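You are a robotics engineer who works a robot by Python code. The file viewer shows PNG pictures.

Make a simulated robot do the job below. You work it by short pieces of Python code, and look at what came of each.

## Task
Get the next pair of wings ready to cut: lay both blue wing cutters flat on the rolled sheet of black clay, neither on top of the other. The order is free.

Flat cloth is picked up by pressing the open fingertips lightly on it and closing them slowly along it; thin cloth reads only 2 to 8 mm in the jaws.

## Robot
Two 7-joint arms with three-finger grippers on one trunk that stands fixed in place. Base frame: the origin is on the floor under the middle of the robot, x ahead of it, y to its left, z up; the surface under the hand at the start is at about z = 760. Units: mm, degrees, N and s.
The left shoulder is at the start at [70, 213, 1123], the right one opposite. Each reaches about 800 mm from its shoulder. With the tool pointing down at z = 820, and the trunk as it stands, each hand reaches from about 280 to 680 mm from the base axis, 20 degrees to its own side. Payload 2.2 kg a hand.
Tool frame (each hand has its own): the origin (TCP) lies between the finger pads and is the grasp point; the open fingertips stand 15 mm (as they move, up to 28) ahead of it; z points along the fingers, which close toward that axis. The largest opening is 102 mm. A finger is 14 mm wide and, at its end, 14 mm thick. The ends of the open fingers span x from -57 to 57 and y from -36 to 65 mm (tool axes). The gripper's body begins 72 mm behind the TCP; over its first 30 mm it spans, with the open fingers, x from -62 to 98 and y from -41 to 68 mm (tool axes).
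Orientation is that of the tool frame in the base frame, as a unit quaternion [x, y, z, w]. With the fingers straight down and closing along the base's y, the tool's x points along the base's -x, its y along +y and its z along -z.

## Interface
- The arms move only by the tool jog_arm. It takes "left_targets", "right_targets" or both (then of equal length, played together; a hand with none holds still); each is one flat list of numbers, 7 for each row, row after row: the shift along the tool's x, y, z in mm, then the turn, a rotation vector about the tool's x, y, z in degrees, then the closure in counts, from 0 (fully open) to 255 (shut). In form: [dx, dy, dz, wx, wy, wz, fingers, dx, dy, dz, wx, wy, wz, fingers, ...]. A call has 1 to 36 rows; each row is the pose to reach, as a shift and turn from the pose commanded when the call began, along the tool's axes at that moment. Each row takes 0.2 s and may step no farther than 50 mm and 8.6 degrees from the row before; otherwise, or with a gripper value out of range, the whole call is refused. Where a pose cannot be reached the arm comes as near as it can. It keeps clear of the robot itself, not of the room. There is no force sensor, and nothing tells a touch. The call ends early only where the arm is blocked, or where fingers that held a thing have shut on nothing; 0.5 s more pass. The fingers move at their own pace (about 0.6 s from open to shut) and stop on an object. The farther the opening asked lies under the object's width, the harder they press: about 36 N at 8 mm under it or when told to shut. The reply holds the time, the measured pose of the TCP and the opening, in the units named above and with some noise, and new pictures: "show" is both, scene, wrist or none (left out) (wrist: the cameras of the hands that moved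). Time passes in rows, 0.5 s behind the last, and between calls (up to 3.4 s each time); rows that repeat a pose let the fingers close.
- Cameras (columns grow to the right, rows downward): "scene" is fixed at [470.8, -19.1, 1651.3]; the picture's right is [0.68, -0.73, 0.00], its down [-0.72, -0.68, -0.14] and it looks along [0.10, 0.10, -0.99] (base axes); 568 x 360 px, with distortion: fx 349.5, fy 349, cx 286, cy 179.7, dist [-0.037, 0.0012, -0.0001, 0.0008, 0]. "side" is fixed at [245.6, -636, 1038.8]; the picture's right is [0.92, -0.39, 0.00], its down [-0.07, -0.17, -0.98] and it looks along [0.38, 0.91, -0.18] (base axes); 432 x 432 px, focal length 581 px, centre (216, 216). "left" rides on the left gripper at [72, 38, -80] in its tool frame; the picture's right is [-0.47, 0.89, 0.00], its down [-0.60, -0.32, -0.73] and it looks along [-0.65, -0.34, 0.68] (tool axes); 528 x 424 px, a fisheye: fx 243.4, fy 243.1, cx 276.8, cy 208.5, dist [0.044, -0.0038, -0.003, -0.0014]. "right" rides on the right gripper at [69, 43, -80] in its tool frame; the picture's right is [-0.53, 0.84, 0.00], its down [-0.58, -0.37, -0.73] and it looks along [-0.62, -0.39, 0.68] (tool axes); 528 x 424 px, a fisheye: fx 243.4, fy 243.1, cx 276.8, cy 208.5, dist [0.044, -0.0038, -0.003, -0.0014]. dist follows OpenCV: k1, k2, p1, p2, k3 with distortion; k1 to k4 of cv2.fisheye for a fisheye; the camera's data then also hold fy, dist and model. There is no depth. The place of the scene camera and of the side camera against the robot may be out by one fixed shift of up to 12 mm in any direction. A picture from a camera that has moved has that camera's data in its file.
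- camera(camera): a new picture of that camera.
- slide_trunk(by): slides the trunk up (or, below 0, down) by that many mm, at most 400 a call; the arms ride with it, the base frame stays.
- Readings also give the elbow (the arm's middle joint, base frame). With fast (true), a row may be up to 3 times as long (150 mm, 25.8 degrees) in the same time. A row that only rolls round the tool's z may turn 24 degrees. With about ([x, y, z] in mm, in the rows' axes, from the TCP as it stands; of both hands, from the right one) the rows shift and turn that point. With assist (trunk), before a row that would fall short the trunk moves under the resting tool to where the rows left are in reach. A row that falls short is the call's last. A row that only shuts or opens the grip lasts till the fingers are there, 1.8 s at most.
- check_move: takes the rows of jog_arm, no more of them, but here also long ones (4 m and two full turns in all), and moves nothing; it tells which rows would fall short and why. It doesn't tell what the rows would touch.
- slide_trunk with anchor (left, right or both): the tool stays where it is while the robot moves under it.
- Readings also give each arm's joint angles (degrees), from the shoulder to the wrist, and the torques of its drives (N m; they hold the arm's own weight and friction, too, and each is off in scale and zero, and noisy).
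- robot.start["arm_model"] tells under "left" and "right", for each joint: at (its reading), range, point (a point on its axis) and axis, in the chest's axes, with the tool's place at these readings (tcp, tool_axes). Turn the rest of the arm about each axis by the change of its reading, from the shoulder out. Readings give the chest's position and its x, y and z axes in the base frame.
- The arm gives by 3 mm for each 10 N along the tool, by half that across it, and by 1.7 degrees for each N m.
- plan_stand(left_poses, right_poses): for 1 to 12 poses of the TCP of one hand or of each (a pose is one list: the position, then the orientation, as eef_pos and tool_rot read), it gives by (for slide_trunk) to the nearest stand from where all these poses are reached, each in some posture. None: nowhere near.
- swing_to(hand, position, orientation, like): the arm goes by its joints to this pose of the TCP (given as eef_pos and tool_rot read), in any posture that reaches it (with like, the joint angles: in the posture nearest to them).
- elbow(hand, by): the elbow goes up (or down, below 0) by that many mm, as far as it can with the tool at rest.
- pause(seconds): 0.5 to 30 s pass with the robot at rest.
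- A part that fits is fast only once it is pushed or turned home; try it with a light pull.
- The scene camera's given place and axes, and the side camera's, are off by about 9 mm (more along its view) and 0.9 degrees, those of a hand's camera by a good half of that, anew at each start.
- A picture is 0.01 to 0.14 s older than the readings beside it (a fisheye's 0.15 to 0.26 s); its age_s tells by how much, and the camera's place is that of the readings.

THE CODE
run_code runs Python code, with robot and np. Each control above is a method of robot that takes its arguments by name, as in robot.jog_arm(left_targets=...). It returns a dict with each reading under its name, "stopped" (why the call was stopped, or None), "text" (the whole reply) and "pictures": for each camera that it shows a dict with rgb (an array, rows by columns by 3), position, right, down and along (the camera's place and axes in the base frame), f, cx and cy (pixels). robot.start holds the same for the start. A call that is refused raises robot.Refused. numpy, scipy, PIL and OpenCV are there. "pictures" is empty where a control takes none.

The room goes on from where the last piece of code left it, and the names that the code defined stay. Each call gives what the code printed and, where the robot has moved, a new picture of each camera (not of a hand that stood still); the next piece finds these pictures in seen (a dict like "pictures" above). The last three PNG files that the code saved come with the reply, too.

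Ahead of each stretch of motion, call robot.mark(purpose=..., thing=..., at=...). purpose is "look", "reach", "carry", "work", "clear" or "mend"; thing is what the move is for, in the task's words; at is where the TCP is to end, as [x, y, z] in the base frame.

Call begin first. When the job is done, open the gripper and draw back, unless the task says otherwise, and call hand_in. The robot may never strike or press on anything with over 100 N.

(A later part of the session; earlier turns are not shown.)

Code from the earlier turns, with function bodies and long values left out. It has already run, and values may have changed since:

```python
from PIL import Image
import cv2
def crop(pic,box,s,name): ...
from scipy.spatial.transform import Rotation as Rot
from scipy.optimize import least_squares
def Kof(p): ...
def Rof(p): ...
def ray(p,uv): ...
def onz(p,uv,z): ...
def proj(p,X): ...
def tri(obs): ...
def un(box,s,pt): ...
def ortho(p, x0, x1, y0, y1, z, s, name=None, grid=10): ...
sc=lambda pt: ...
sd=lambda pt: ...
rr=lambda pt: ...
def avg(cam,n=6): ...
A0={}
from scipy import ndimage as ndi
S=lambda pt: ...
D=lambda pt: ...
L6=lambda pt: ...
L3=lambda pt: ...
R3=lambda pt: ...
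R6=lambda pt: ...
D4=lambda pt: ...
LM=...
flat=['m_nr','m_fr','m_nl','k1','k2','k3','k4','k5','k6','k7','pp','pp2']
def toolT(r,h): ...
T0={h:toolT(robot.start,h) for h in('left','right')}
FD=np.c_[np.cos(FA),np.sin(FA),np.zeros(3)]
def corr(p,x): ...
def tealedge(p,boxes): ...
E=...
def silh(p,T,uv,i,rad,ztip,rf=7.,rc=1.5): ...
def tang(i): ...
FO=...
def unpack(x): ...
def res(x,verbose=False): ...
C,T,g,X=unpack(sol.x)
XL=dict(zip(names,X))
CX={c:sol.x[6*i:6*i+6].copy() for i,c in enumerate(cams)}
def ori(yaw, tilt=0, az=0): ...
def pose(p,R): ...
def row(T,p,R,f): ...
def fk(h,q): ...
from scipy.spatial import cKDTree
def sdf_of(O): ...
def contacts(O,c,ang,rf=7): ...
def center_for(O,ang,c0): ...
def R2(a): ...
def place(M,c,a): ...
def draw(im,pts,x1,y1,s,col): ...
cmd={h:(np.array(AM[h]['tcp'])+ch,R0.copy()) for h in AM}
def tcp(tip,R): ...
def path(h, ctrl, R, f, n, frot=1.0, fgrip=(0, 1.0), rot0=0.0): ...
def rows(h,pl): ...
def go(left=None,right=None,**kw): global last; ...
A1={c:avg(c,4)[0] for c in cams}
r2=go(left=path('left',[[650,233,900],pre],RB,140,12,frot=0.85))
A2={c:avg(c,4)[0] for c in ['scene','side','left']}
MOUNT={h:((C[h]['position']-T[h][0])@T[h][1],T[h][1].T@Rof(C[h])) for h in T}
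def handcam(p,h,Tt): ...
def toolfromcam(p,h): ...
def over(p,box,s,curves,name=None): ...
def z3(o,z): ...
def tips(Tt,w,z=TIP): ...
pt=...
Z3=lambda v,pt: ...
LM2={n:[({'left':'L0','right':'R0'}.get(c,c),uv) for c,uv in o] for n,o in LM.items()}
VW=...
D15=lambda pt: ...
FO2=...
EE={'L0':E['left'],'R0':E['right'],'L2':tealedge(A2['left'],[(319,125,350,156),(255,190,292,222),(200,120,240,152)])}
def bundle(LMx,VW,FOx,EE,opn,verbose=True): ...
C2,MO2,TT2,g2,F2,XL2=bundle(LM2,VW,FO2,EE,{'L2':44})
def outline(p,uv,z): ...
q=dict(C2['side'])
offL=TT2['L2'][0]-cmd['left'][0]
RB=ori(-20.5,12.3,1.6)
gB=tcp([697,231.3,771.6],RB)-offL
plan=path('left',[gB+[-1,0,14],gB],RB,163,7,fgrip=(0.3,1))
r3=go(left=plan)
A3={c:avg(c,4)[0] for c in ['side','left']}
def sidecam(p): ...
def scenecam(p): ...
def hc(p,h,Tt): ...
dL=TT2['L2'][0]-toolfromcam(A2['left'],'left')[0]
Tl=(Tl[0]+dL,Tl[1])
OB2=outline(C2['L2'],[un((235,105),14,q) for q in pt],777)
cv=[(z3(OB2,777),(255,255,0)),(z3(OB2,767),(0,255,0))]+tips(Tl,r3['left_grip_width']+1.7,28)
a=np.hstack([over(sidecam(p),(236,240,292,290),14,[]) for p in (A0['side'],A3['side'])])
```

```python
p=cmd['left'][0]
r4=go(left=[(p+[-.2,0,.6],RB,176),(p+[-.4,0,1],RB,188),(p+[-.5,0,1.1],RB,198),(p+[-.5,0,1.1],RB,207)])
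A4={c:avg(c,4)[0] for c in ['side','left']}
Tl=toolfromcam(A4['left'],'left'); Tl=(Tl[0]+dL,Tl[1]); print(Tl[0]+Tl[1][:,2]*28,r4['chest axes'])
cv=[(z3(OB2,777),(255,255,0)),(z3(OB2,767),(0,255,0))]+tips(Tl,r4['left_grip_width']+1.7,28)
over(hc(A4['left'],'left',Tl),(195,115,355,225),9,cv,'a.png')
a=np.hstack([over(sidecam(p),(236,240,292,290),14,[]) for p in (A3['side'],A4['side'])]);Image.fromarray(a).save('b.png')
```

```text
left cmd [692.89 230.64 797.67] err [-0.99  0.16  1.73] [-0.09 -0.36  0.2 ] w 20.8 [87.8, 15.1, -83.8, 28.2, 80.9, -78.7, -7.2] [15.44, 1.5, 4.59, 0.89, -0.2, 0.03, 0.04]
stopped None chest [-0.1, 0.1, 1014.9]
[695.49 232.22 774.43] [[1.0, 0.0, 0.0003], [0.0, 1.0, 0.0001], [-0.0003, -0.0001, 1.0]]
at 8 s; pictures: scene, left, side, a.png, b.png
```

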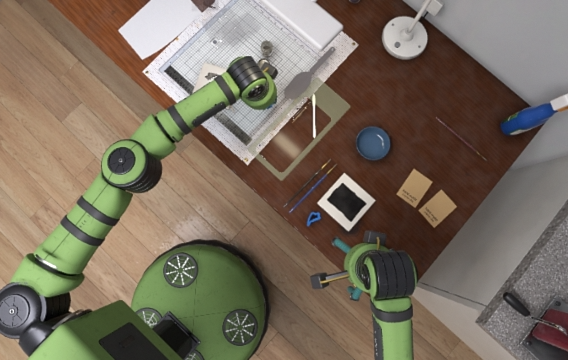

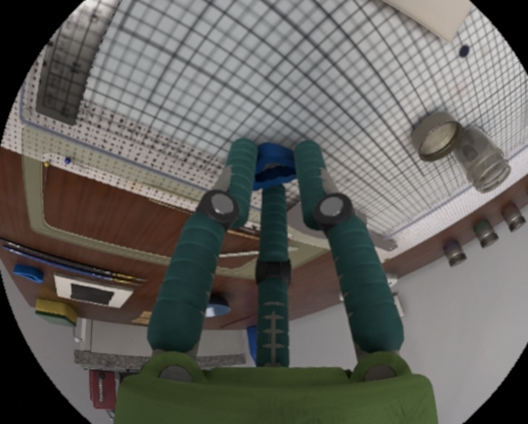

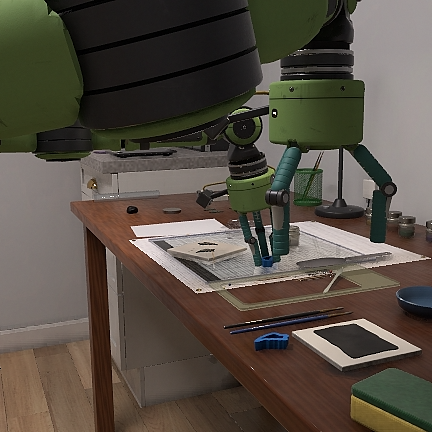

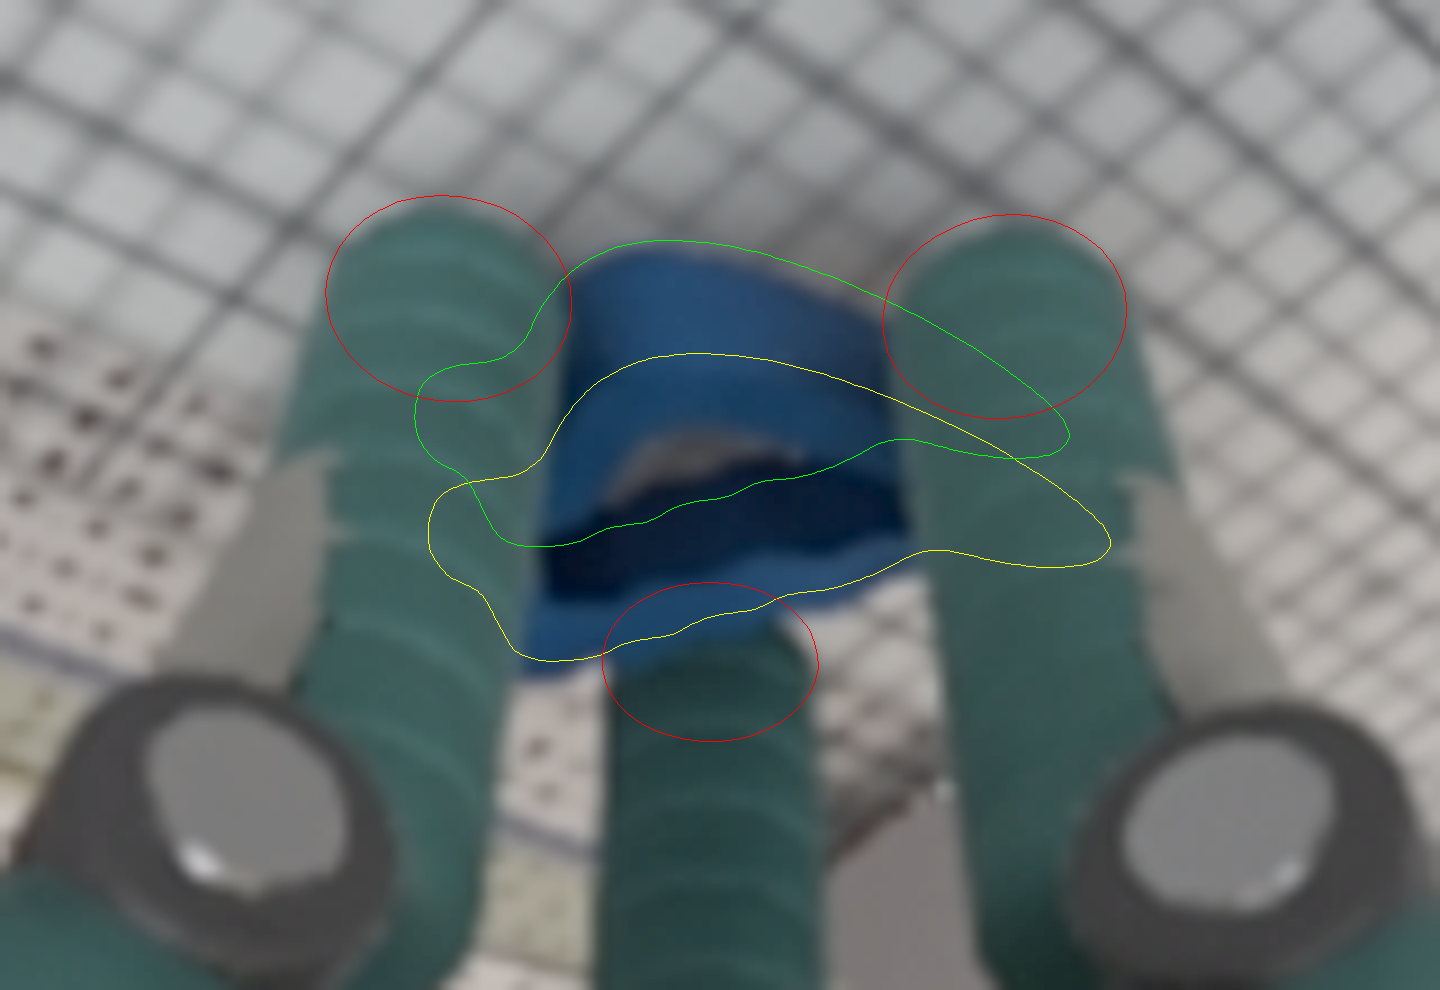

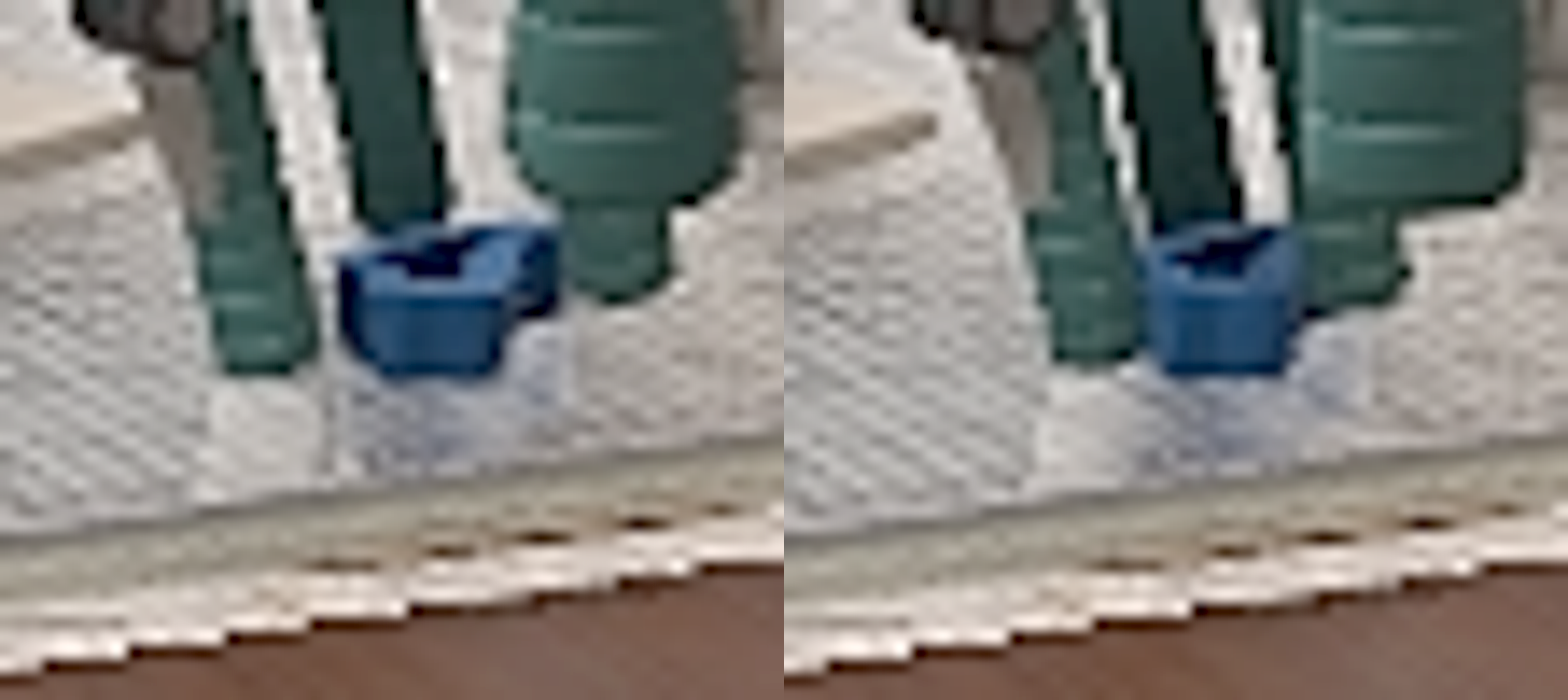

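```python
RBp=ori(-50,13.8,-27.5)
robot.mark(purpose='carry',thing='blue wing cutter from the cutting mat, to the rolled sheet of black clay',at=[float(v) for v in tcp([636,-80,773],RBp)])
p=cmd['left'][0]
r5=go(left=path('left',[p+[0,0,10],p+[-3,-2,18]],RB,207,4))
A5={c:avg(c,4)[0] for c in ['side','left']}
a=np.hstack([over(p,(235,130,315,205),10,[]) for p in (A4['left'],A5['left'])]);Image.fromarray(a).save('a.png')
a=np.hstack([over(sidecam(p),(236,230,292,280),14,[]) for p in (A4['side'],A5['side'])]);Image.fromarray(a).save('b.png')
```

```text
left cmd [689.89 228.64 815.67] err [1.11 1.36 2.53] [ 0.03 -0.38  0.21] w 22.0 [89.4, 16.3, -83.3, 31.3, 80.5, -80.8, -5.4] [16.55, 1.35, 5.27, 1.17, -0.24, 0.23, 0.11]
stopped None chest [0.2, 0.2, 1014.9]
at 10 s; pictures: scene, left, side, a.png, b.png
```

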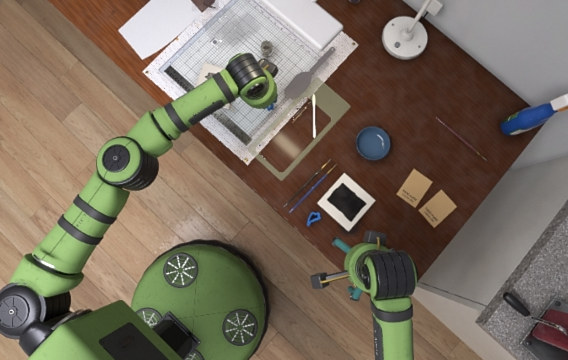

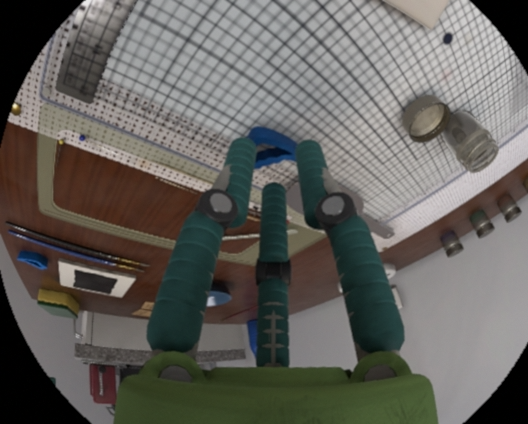

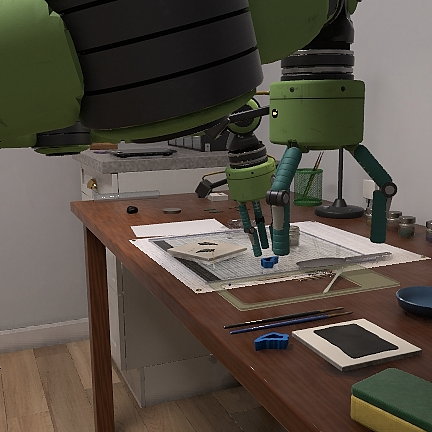

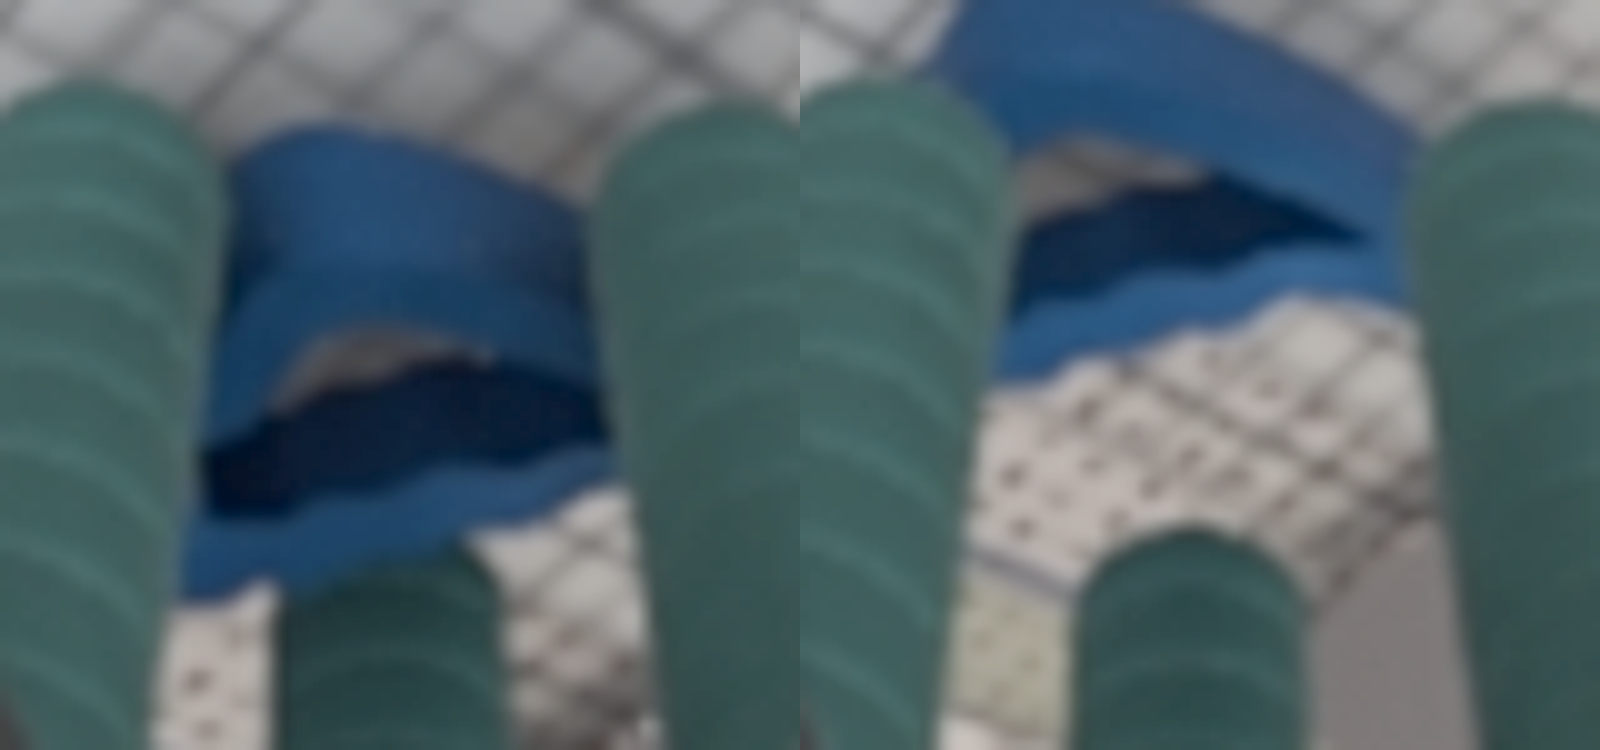

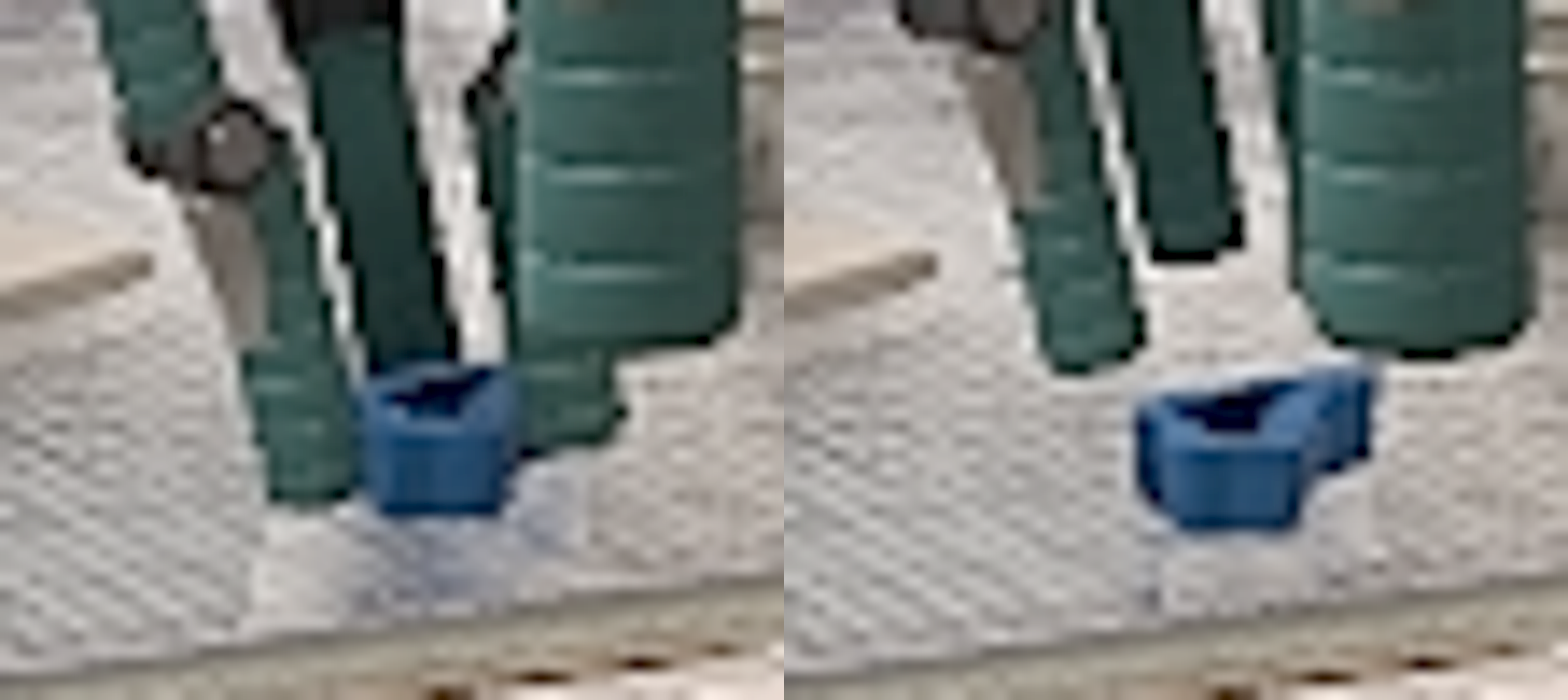

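```python
I=(np.zeros(3),np.eye(3))
def fingerfit(p,h,boxes):
    q=hc(p,h,I); e=tealedge(p,boxes)
    f=lambda x:np.concatenate([silh(q,I,e[i],i,x[0],x[1],6.93,2.1) for i in range(3) if len(e[i])])
    s=least_squares(f,[22,28],loss='soft_l1',f_scale=.3); return 2*(s.x[0]-7),s.x[1]
print('A2',fingerfit(A2['left'],'left',[(319,125,350,156),(255,190,292,222),(200,120,240,152)]))
print('A3',fingerfit(A3['left'],'left',[(300,125,350,160),(255,189,292,222),(205,120,250,155)]))
print('A4',fingerfit(A4['left'],'left',[(298,130,340,165),(255,192,292,222),(215,125,252,160)]))
print('A5',fingerfit(A5['left'],'left',[(299,130,340,165),(257,178,292,222),(215,125,247,160)]))
Tl5=toolfromcam(A5['left'],'left'); Tl5=(Tl5[0]+dL,Tl5[1]); print(Tl5[0]+Tl5[1][:,2]*28, Tl5[0]-cmd['left'][0])
cv=[(z3(OB2,777),(255,255,0)),(z3(OB2,767),(0,255,0))]+tips(Tl5,22,28)
over(hc(A5['left'],'left',Tl5),(225,110,325,200),12,cv,'a.png')
over(sidecam(A5['side']),(228,225,298,290),15,cv,'b.png')
over(sidecam(A0['side']),(160,225,310,300),10,[],'c.png');
```

```text
A2 (np.float64(46.14946529286477), np.float64(27.736264422503407))
A3 (np.float64(37.1673390443766), np.float64(28.14438403461642))
A4 (np.float64(23.234611518763344), np.float64(28.180815292615126))
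A5 (np.float64(24.36269012168541), np.float64(28.028754383958788))
[694.28 227.81 791.27] [-1.69 -1.02  2.93]
at 10 s; pictures: a.png, b.png, c.png
```

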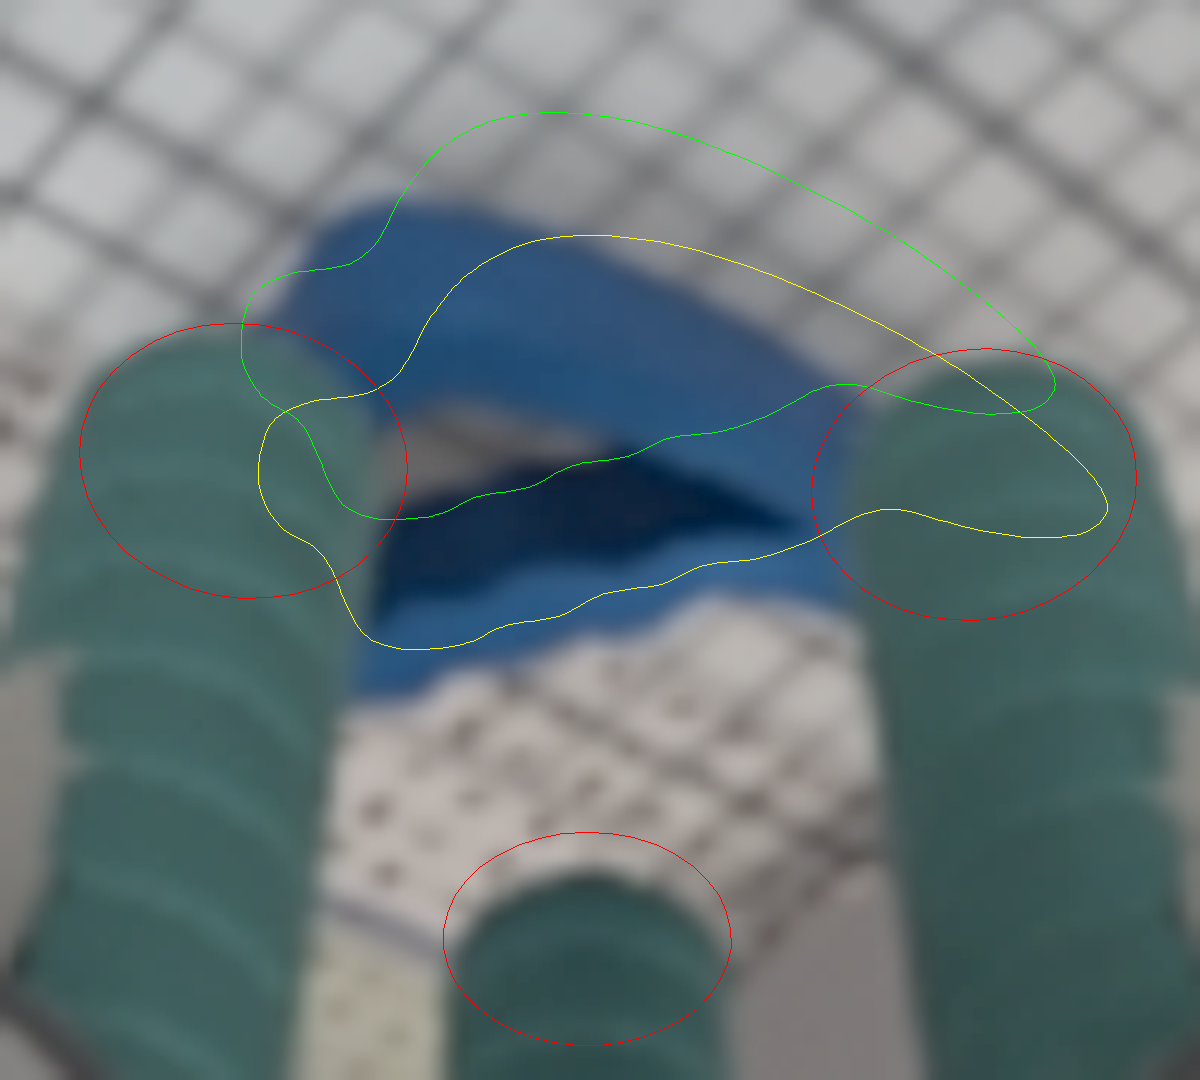

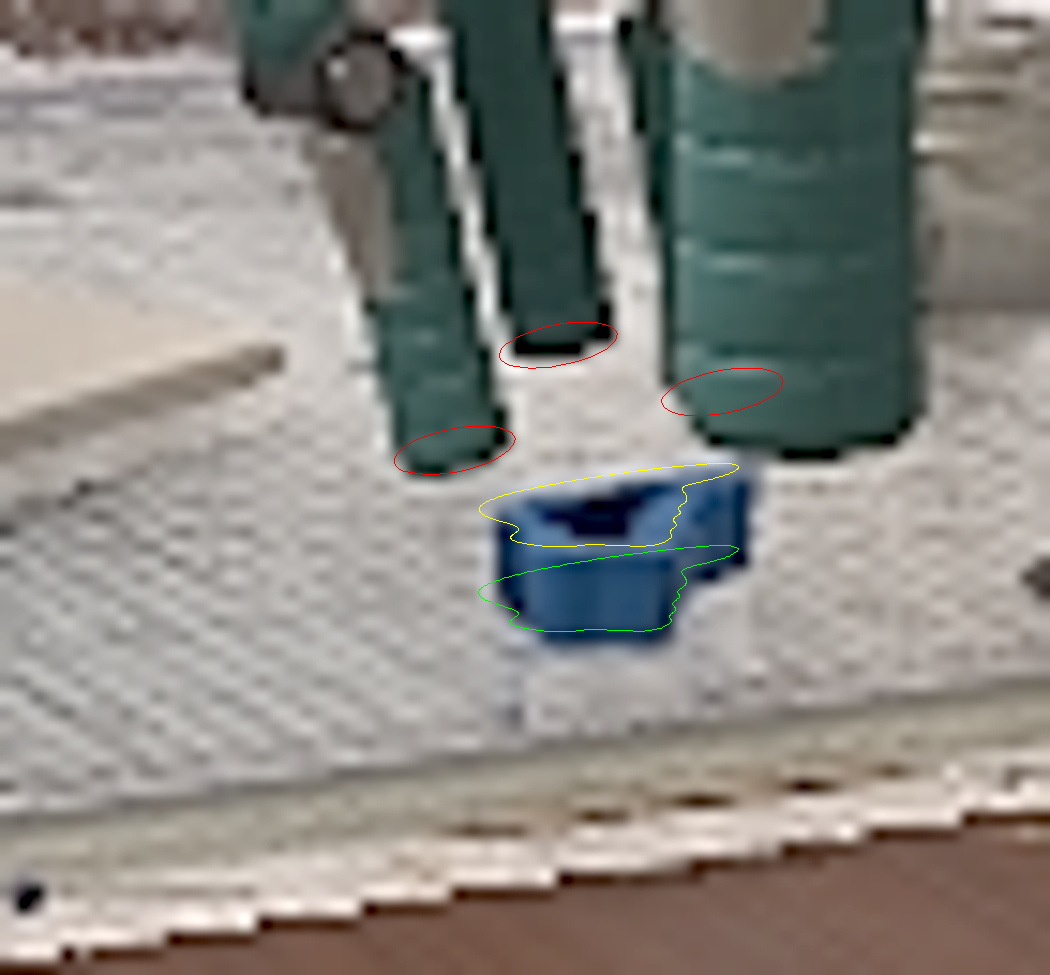

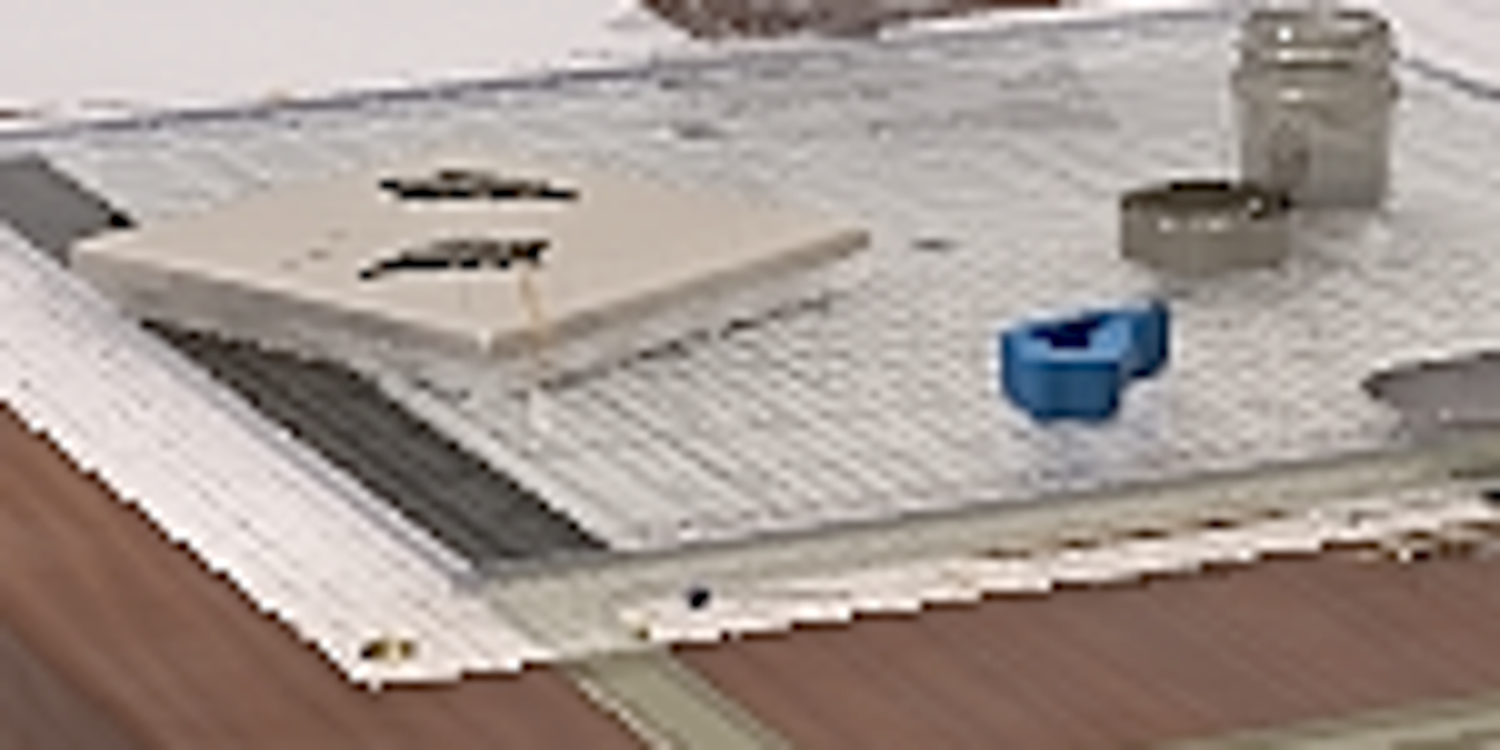

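```python
def align(pref,pnew,box,z,s=3):
    # shift of the new view against the reference view on plane z
    a=cv2.cvtColor(ortho(pref,*box,z,s,grid=0),cv2.COLOR_RGB2GRAY).astype(np.float32); b=cv2.cvtColor(ortho(pnew,*box,z,s,grid=0),cv2.COLOR_RGB2GRAY).astype(np.float32)
    m=6*s; rr_=cv2.matchTemplate(b,a[m:-m,m:-m],cv2.TM_CCOEFF_NORMED); j,i=np.unravel_index(rr_.argmax(),rr_.shape)
    return np.array([-(j-m)/s,-(i-m)/s]),round(float(rr_.max()),2)
c5=hc(A5['left'],'left',Tl5)
for box,z in[((690,750,320,375),763),((560,620,150,215),762),((620,700,250,310),759.5)]: print(align(C2['L2'],c5,box,z))
edge=[(370,700),(420,692),(450,672),(520,665),(580,638),(650,630),(700,598),(760,595),(820,608)]
bot=[(290,305),(315,240),(360,205),(430,198),(520,215),(620,252),(720,305),(820,370)]
ob=np.vstack([onz(c5,[un((225,110),12,q) for q in edge],777)[:,:2],onz(c5,[un((225,110),12,q) for q in bot],766.5)[:,:2]])
cB,_=center_for(OB2,189.5,np.array([696.,232])); MB2=(OB2-cB)@R2(-189.5).T; print(cB)
f5=least_squares(lambda x:cKDTree(place(MB2,x[:2],x[2])).query(ob)[0],[692,223,189.5]); print(f5.x,f5.fun)
o=place(MB2,f5.x[:2],f5.x[2]); cv=[(z3(o,777),(255,255,0)),(z3(o,767),(0,255,0))]
over(c5,(225,110,325,200),8,cv,'a.png'); over(sidecam(A5['side']),(228,225,298,290),12,cv,'b.png');
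```

```text
(array([ 4.67, -0.67]), 0.76)
(array([-2.  , -2.33]), 0.99)
(array([ 5.67, -1.67]), 0.92)
[696.89 231.33]
[695.18 223.63 186.96] [0.13 0.11 0.52 0.05 0.47 0.23 0.89 0.14 0.34 1.35 0.45 0.1  0.27 0.42
 0.42 0.46 0.39]
at 10 s; pictures: a.png, b.png
```

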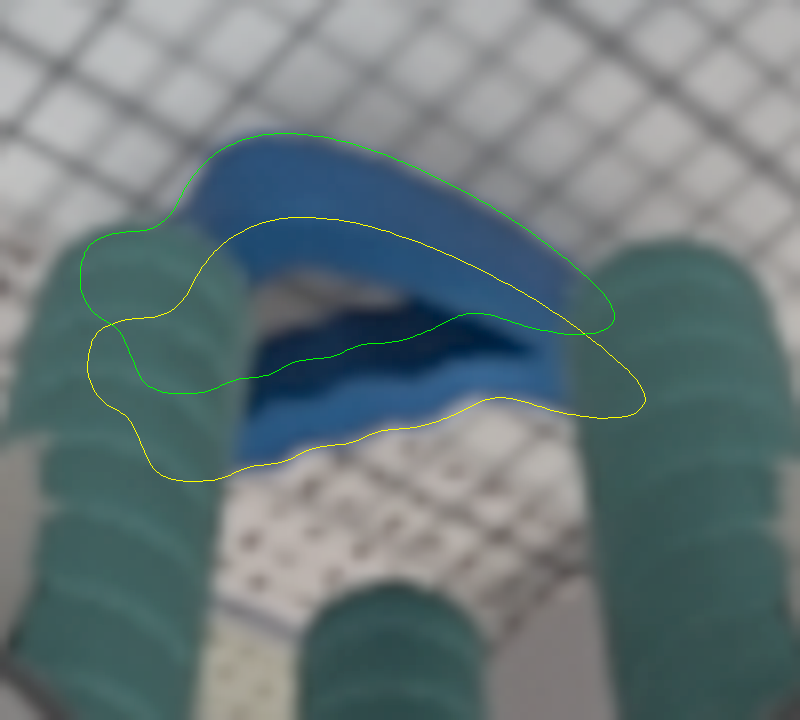

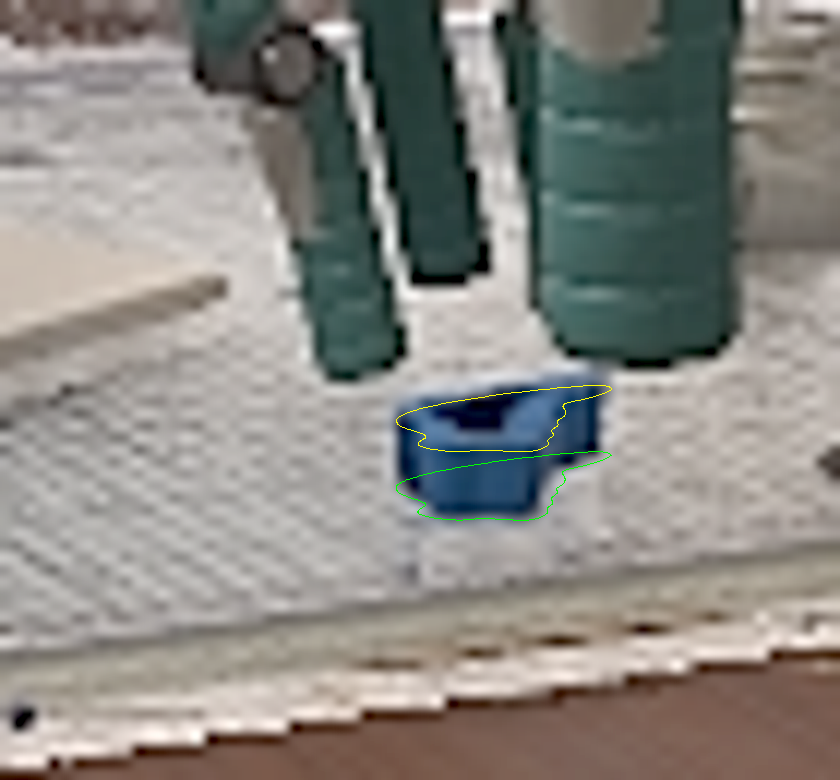

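```python
RB=ori(-22.5,11.3,5)
gB=tcp([697,224.9,770.3],RB)
robot.mark(purpose='mend',thing='blue wing cutter on the cutting mat (grip anew)',at=[float(v) for v in gB])
plan=path('left',[gB+[0,0,16],gB],RB,163,7,frot=.8,fgrip=(0,0.1))
print(robot.check_move(left_targets=rows('left',plan))['text'])
r6=go(left=plan)
A6={c:avg(c,4)[0] for c in ['side','left']}
print(r6['chest axes'],fingerfit(A6['left'],'left',[(300,125,350,160),(255,189,292,222),(205,120,250,155)]))
a=np.hstack([over(p,(230,125,320,210),9,[]) for p in (A3['left'],A6['left'])]);Image.fromarray(a).save('a.png')
a=np.hstack([over(sidecam(p),(236,240,292,290),14,[]) for p in (A3['side'],A6['side'])]);Image.fromarray(a).save('b.png')
```

```text
every row is in reach
left cmd [691.53 224.42 797.76] err [ 0.27 -0.52  2.74] [ 0.23 -0.22  0.15] w 34.5 [88.2, 12.0, -83.3, 23.7, 80.1, -79.9, -10.5] [15.63, 1.19, 4.45, 1.03, -0.11, 0.08, 0.13]
stopped None chest [-0.0, 0.1, 1014.9]
[[1.0, 0.0, 0.0002], [0.0, 1.0, 0.0001], [-0.0002, -0.0001, 1.0]] (np.float64(36.912097621018106), np.float64(28.293489695323913))
at 12 s; pictures: scene, left, side, a.png, b.png
```

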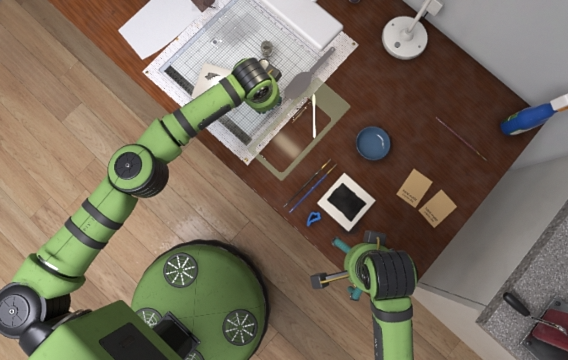

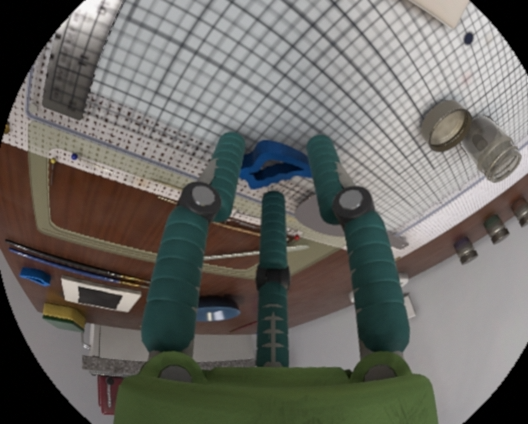

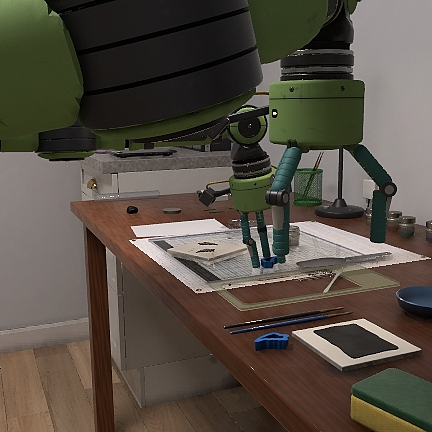

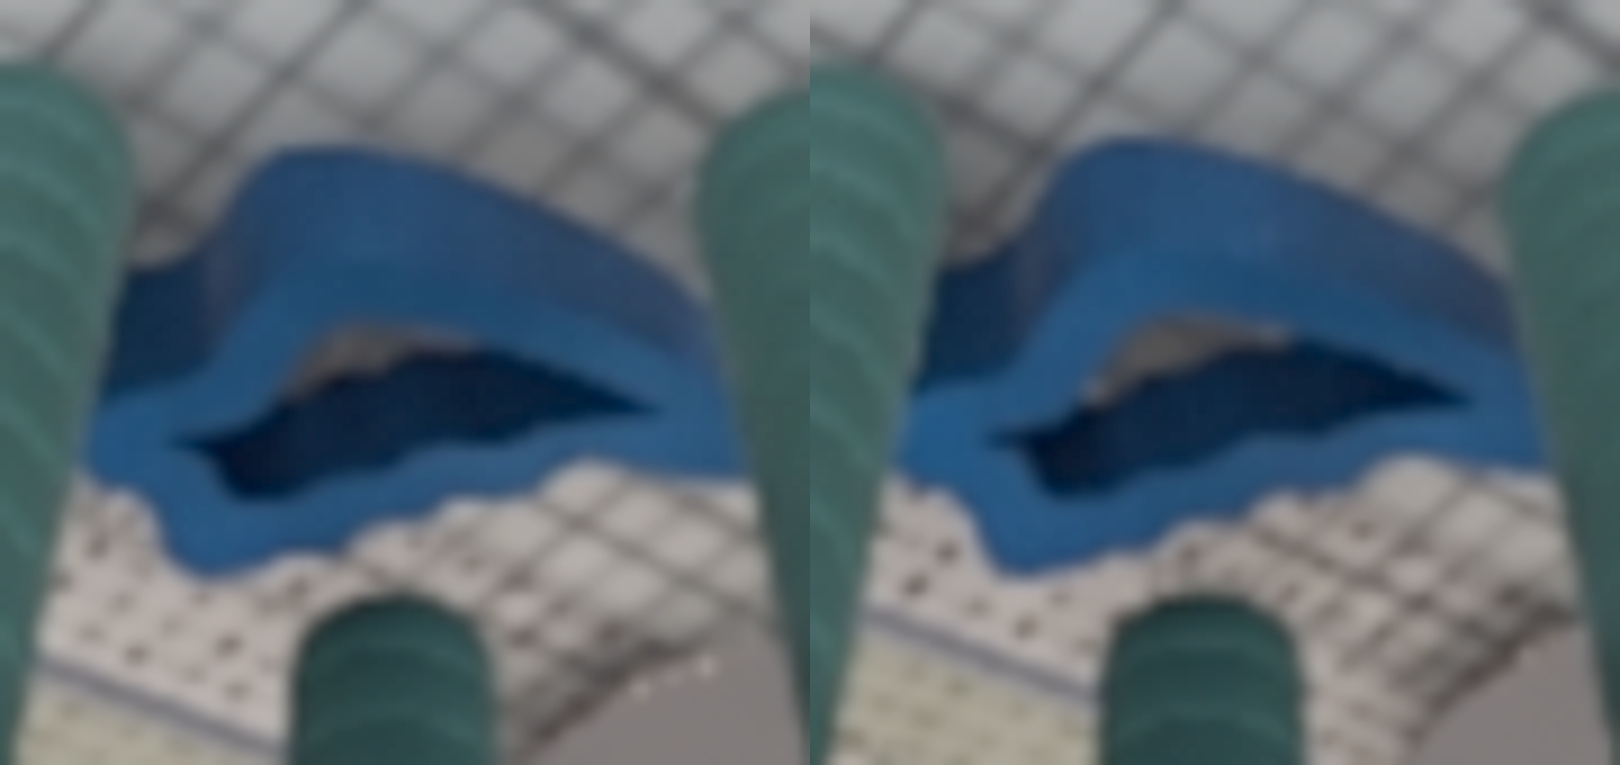

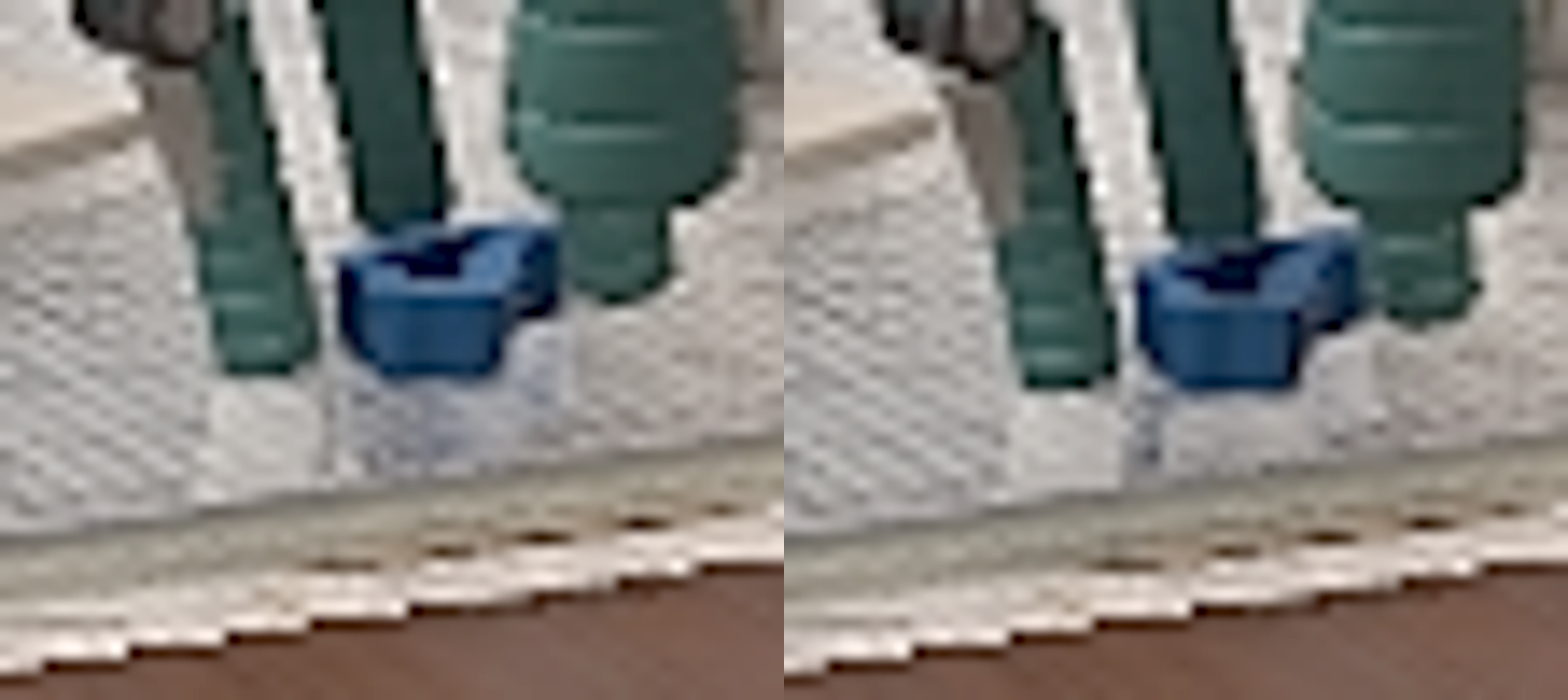

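```python
p=cmd['left'][0]+[0,0,-1.3]
r7=go(left=[(p,RB,255),(p,RB,255)])
A7={c:avg(c,4)[0] for c in ['side','left']}
print(r7['chest axes'],fingerfit(A7['left'],'left',[(298,130,340,165),(255,192,292,222),(215,125,252,160)]))
a=np.hstack([over(p,(230,125,320,210),9,[]) for p in (A4['left'],A7['left'])]);Image.fromarray(a).save('a.png')
a=np.hstack([over(sidecam(p),(236,240,292,290),14,[]) for p in (A6['side'],A7['side'])]);Image.fromarray(a).save('b.png')
```

```text
left cmd [691.53 224.42 796.46] err [-0.73 -1.42  3.94] [ 0.12 -0.2   0.14] w 20.4 [88.0, 12.3, -83.3, 24.6, 80.0, -79.8, -10.0] [14.76, 1.71, 4.17, 0.86, -0.35, 0.03, 0.08]
stopped None chest [-0.2, -0.0, 1014.9]
[[1.0, 0.0, 0.0005], [0.0, 1.0, 0.0002], [-0.0005, -0.0002, 1.0]] (np.float64(23.080775950220882), np.float64(28.305701294343802))
at 12 s; pictures: scene, left, side, a.png, b.png
```

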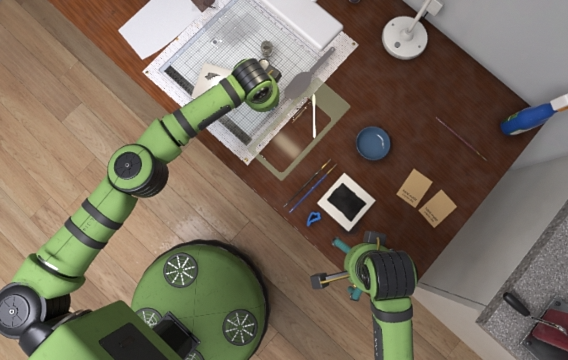

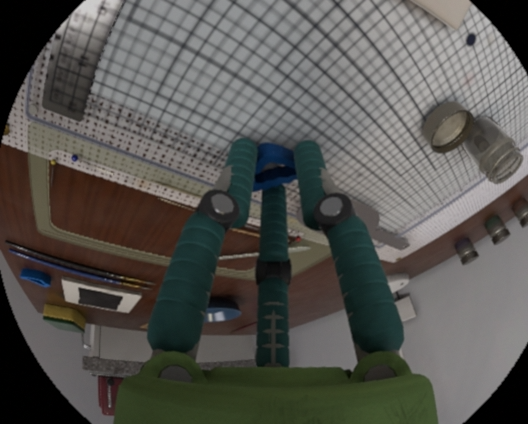

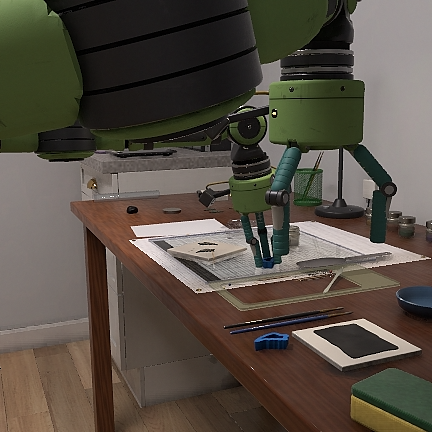

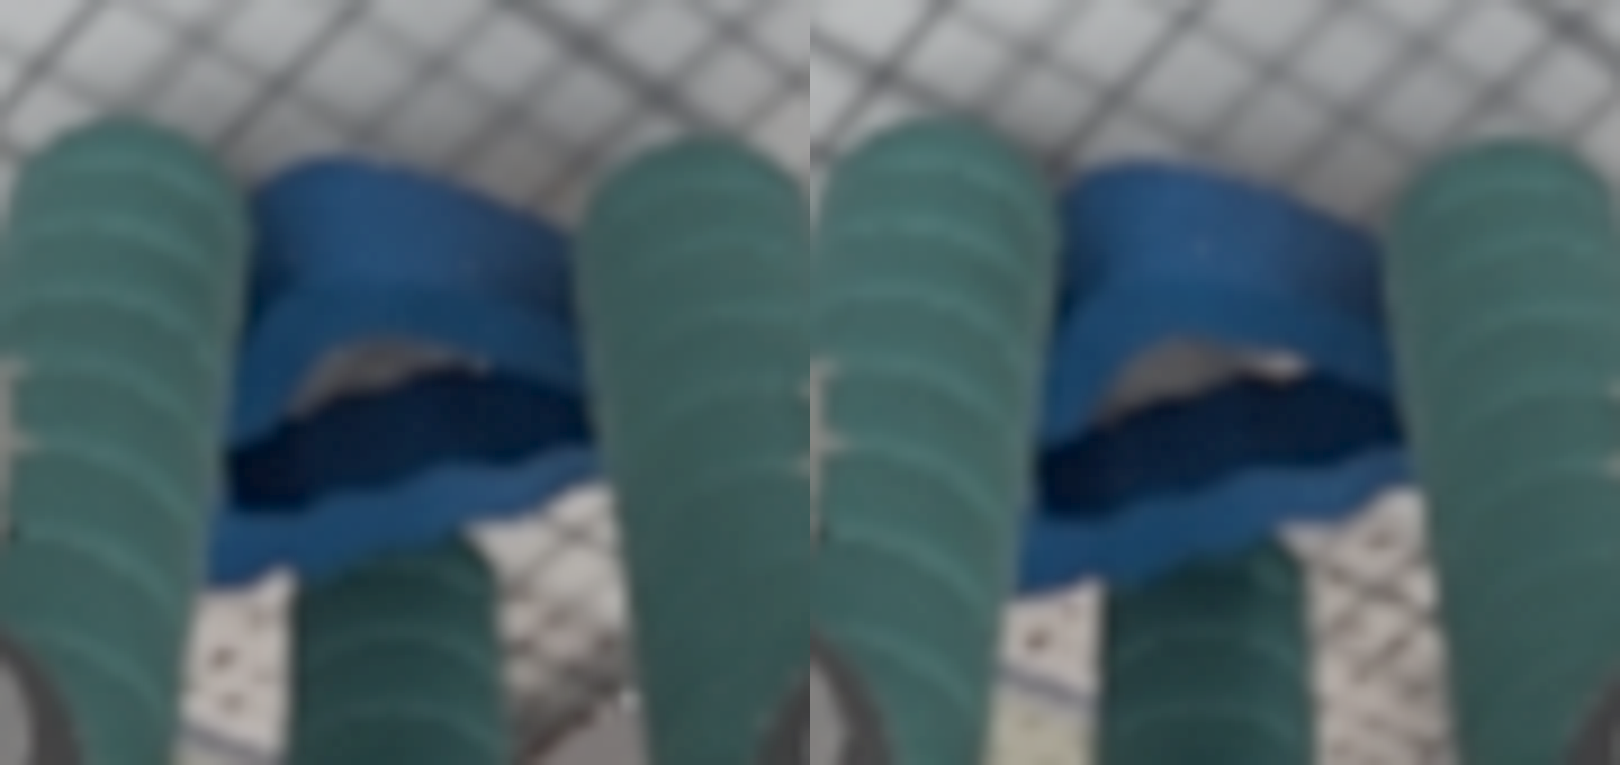

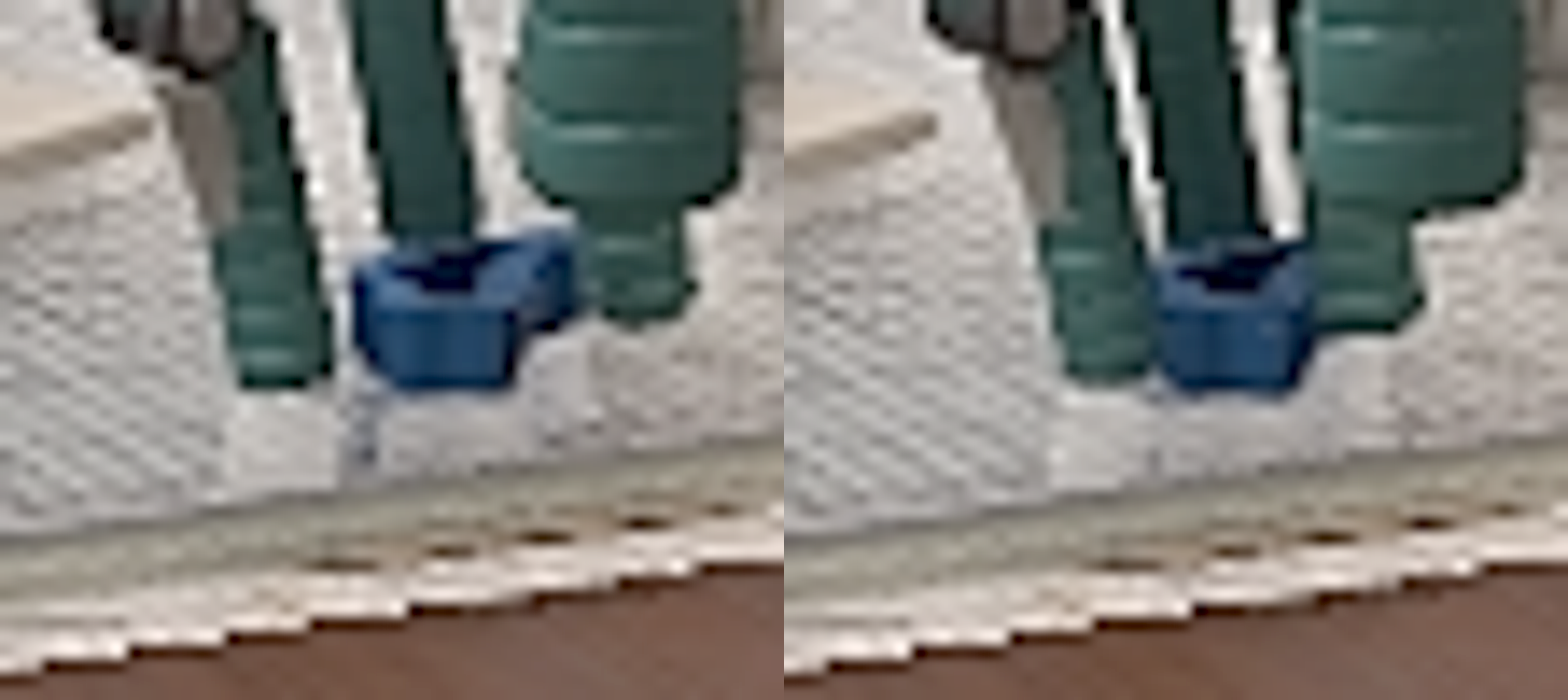

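```python
robot.mark(purpose='carry',thing='blue wing cutter from the cutting mat, to the rolled sheet of black clay',at=[float(v) for v in tcp([636,-80,772],RBp)])
p=cmd['left'][0]
r8=go(left=path('left',[p+[0,0,8],p+[-2,-1,12]],RB,255,4))
A8={c:avg(c,4)[0] for c in ['side','left']}
print(r8['chest axes'],fingerfit(A8['left'],'left',[(298,130,340,165),(255,192,292,222),(215,125,252,160)]))
a=np.hstack([over(p,(230,125,320,210),9,[]) for p in (A7['left'],A8['left'])]);Image.fromarray(a).save('a.png')
a=np.hstack([over(sidecam(p),(236,236,292,286),14,[]) for p in (A7['side'],A8['side'])]);Image.fromarray(a).save('b.png')
```

```text
left cmd [689.53 223.42 808.46] err [ 0.87 -1.02 -1.06] [-0.29  0.11  0.1 ] w 20.4 [88.7, 12.5, -82.8, 24.7, 80.1, -81.0, -10.2] [17.52, 1.02, 4.78, 0.83, -0.18, 0.08, 0.02]
stopped None chest [0.2, 0.1, 1014.9]
[[1.0, 0.0, 0.0], [0.0, 1.0, 0.0001], [0.0, -0.0001, 1.0]] (np.float64(22.54452049958779), np.float64(28.1463186376926))
at 14 s; pictures: scene, left, side, a.png, b.png
```

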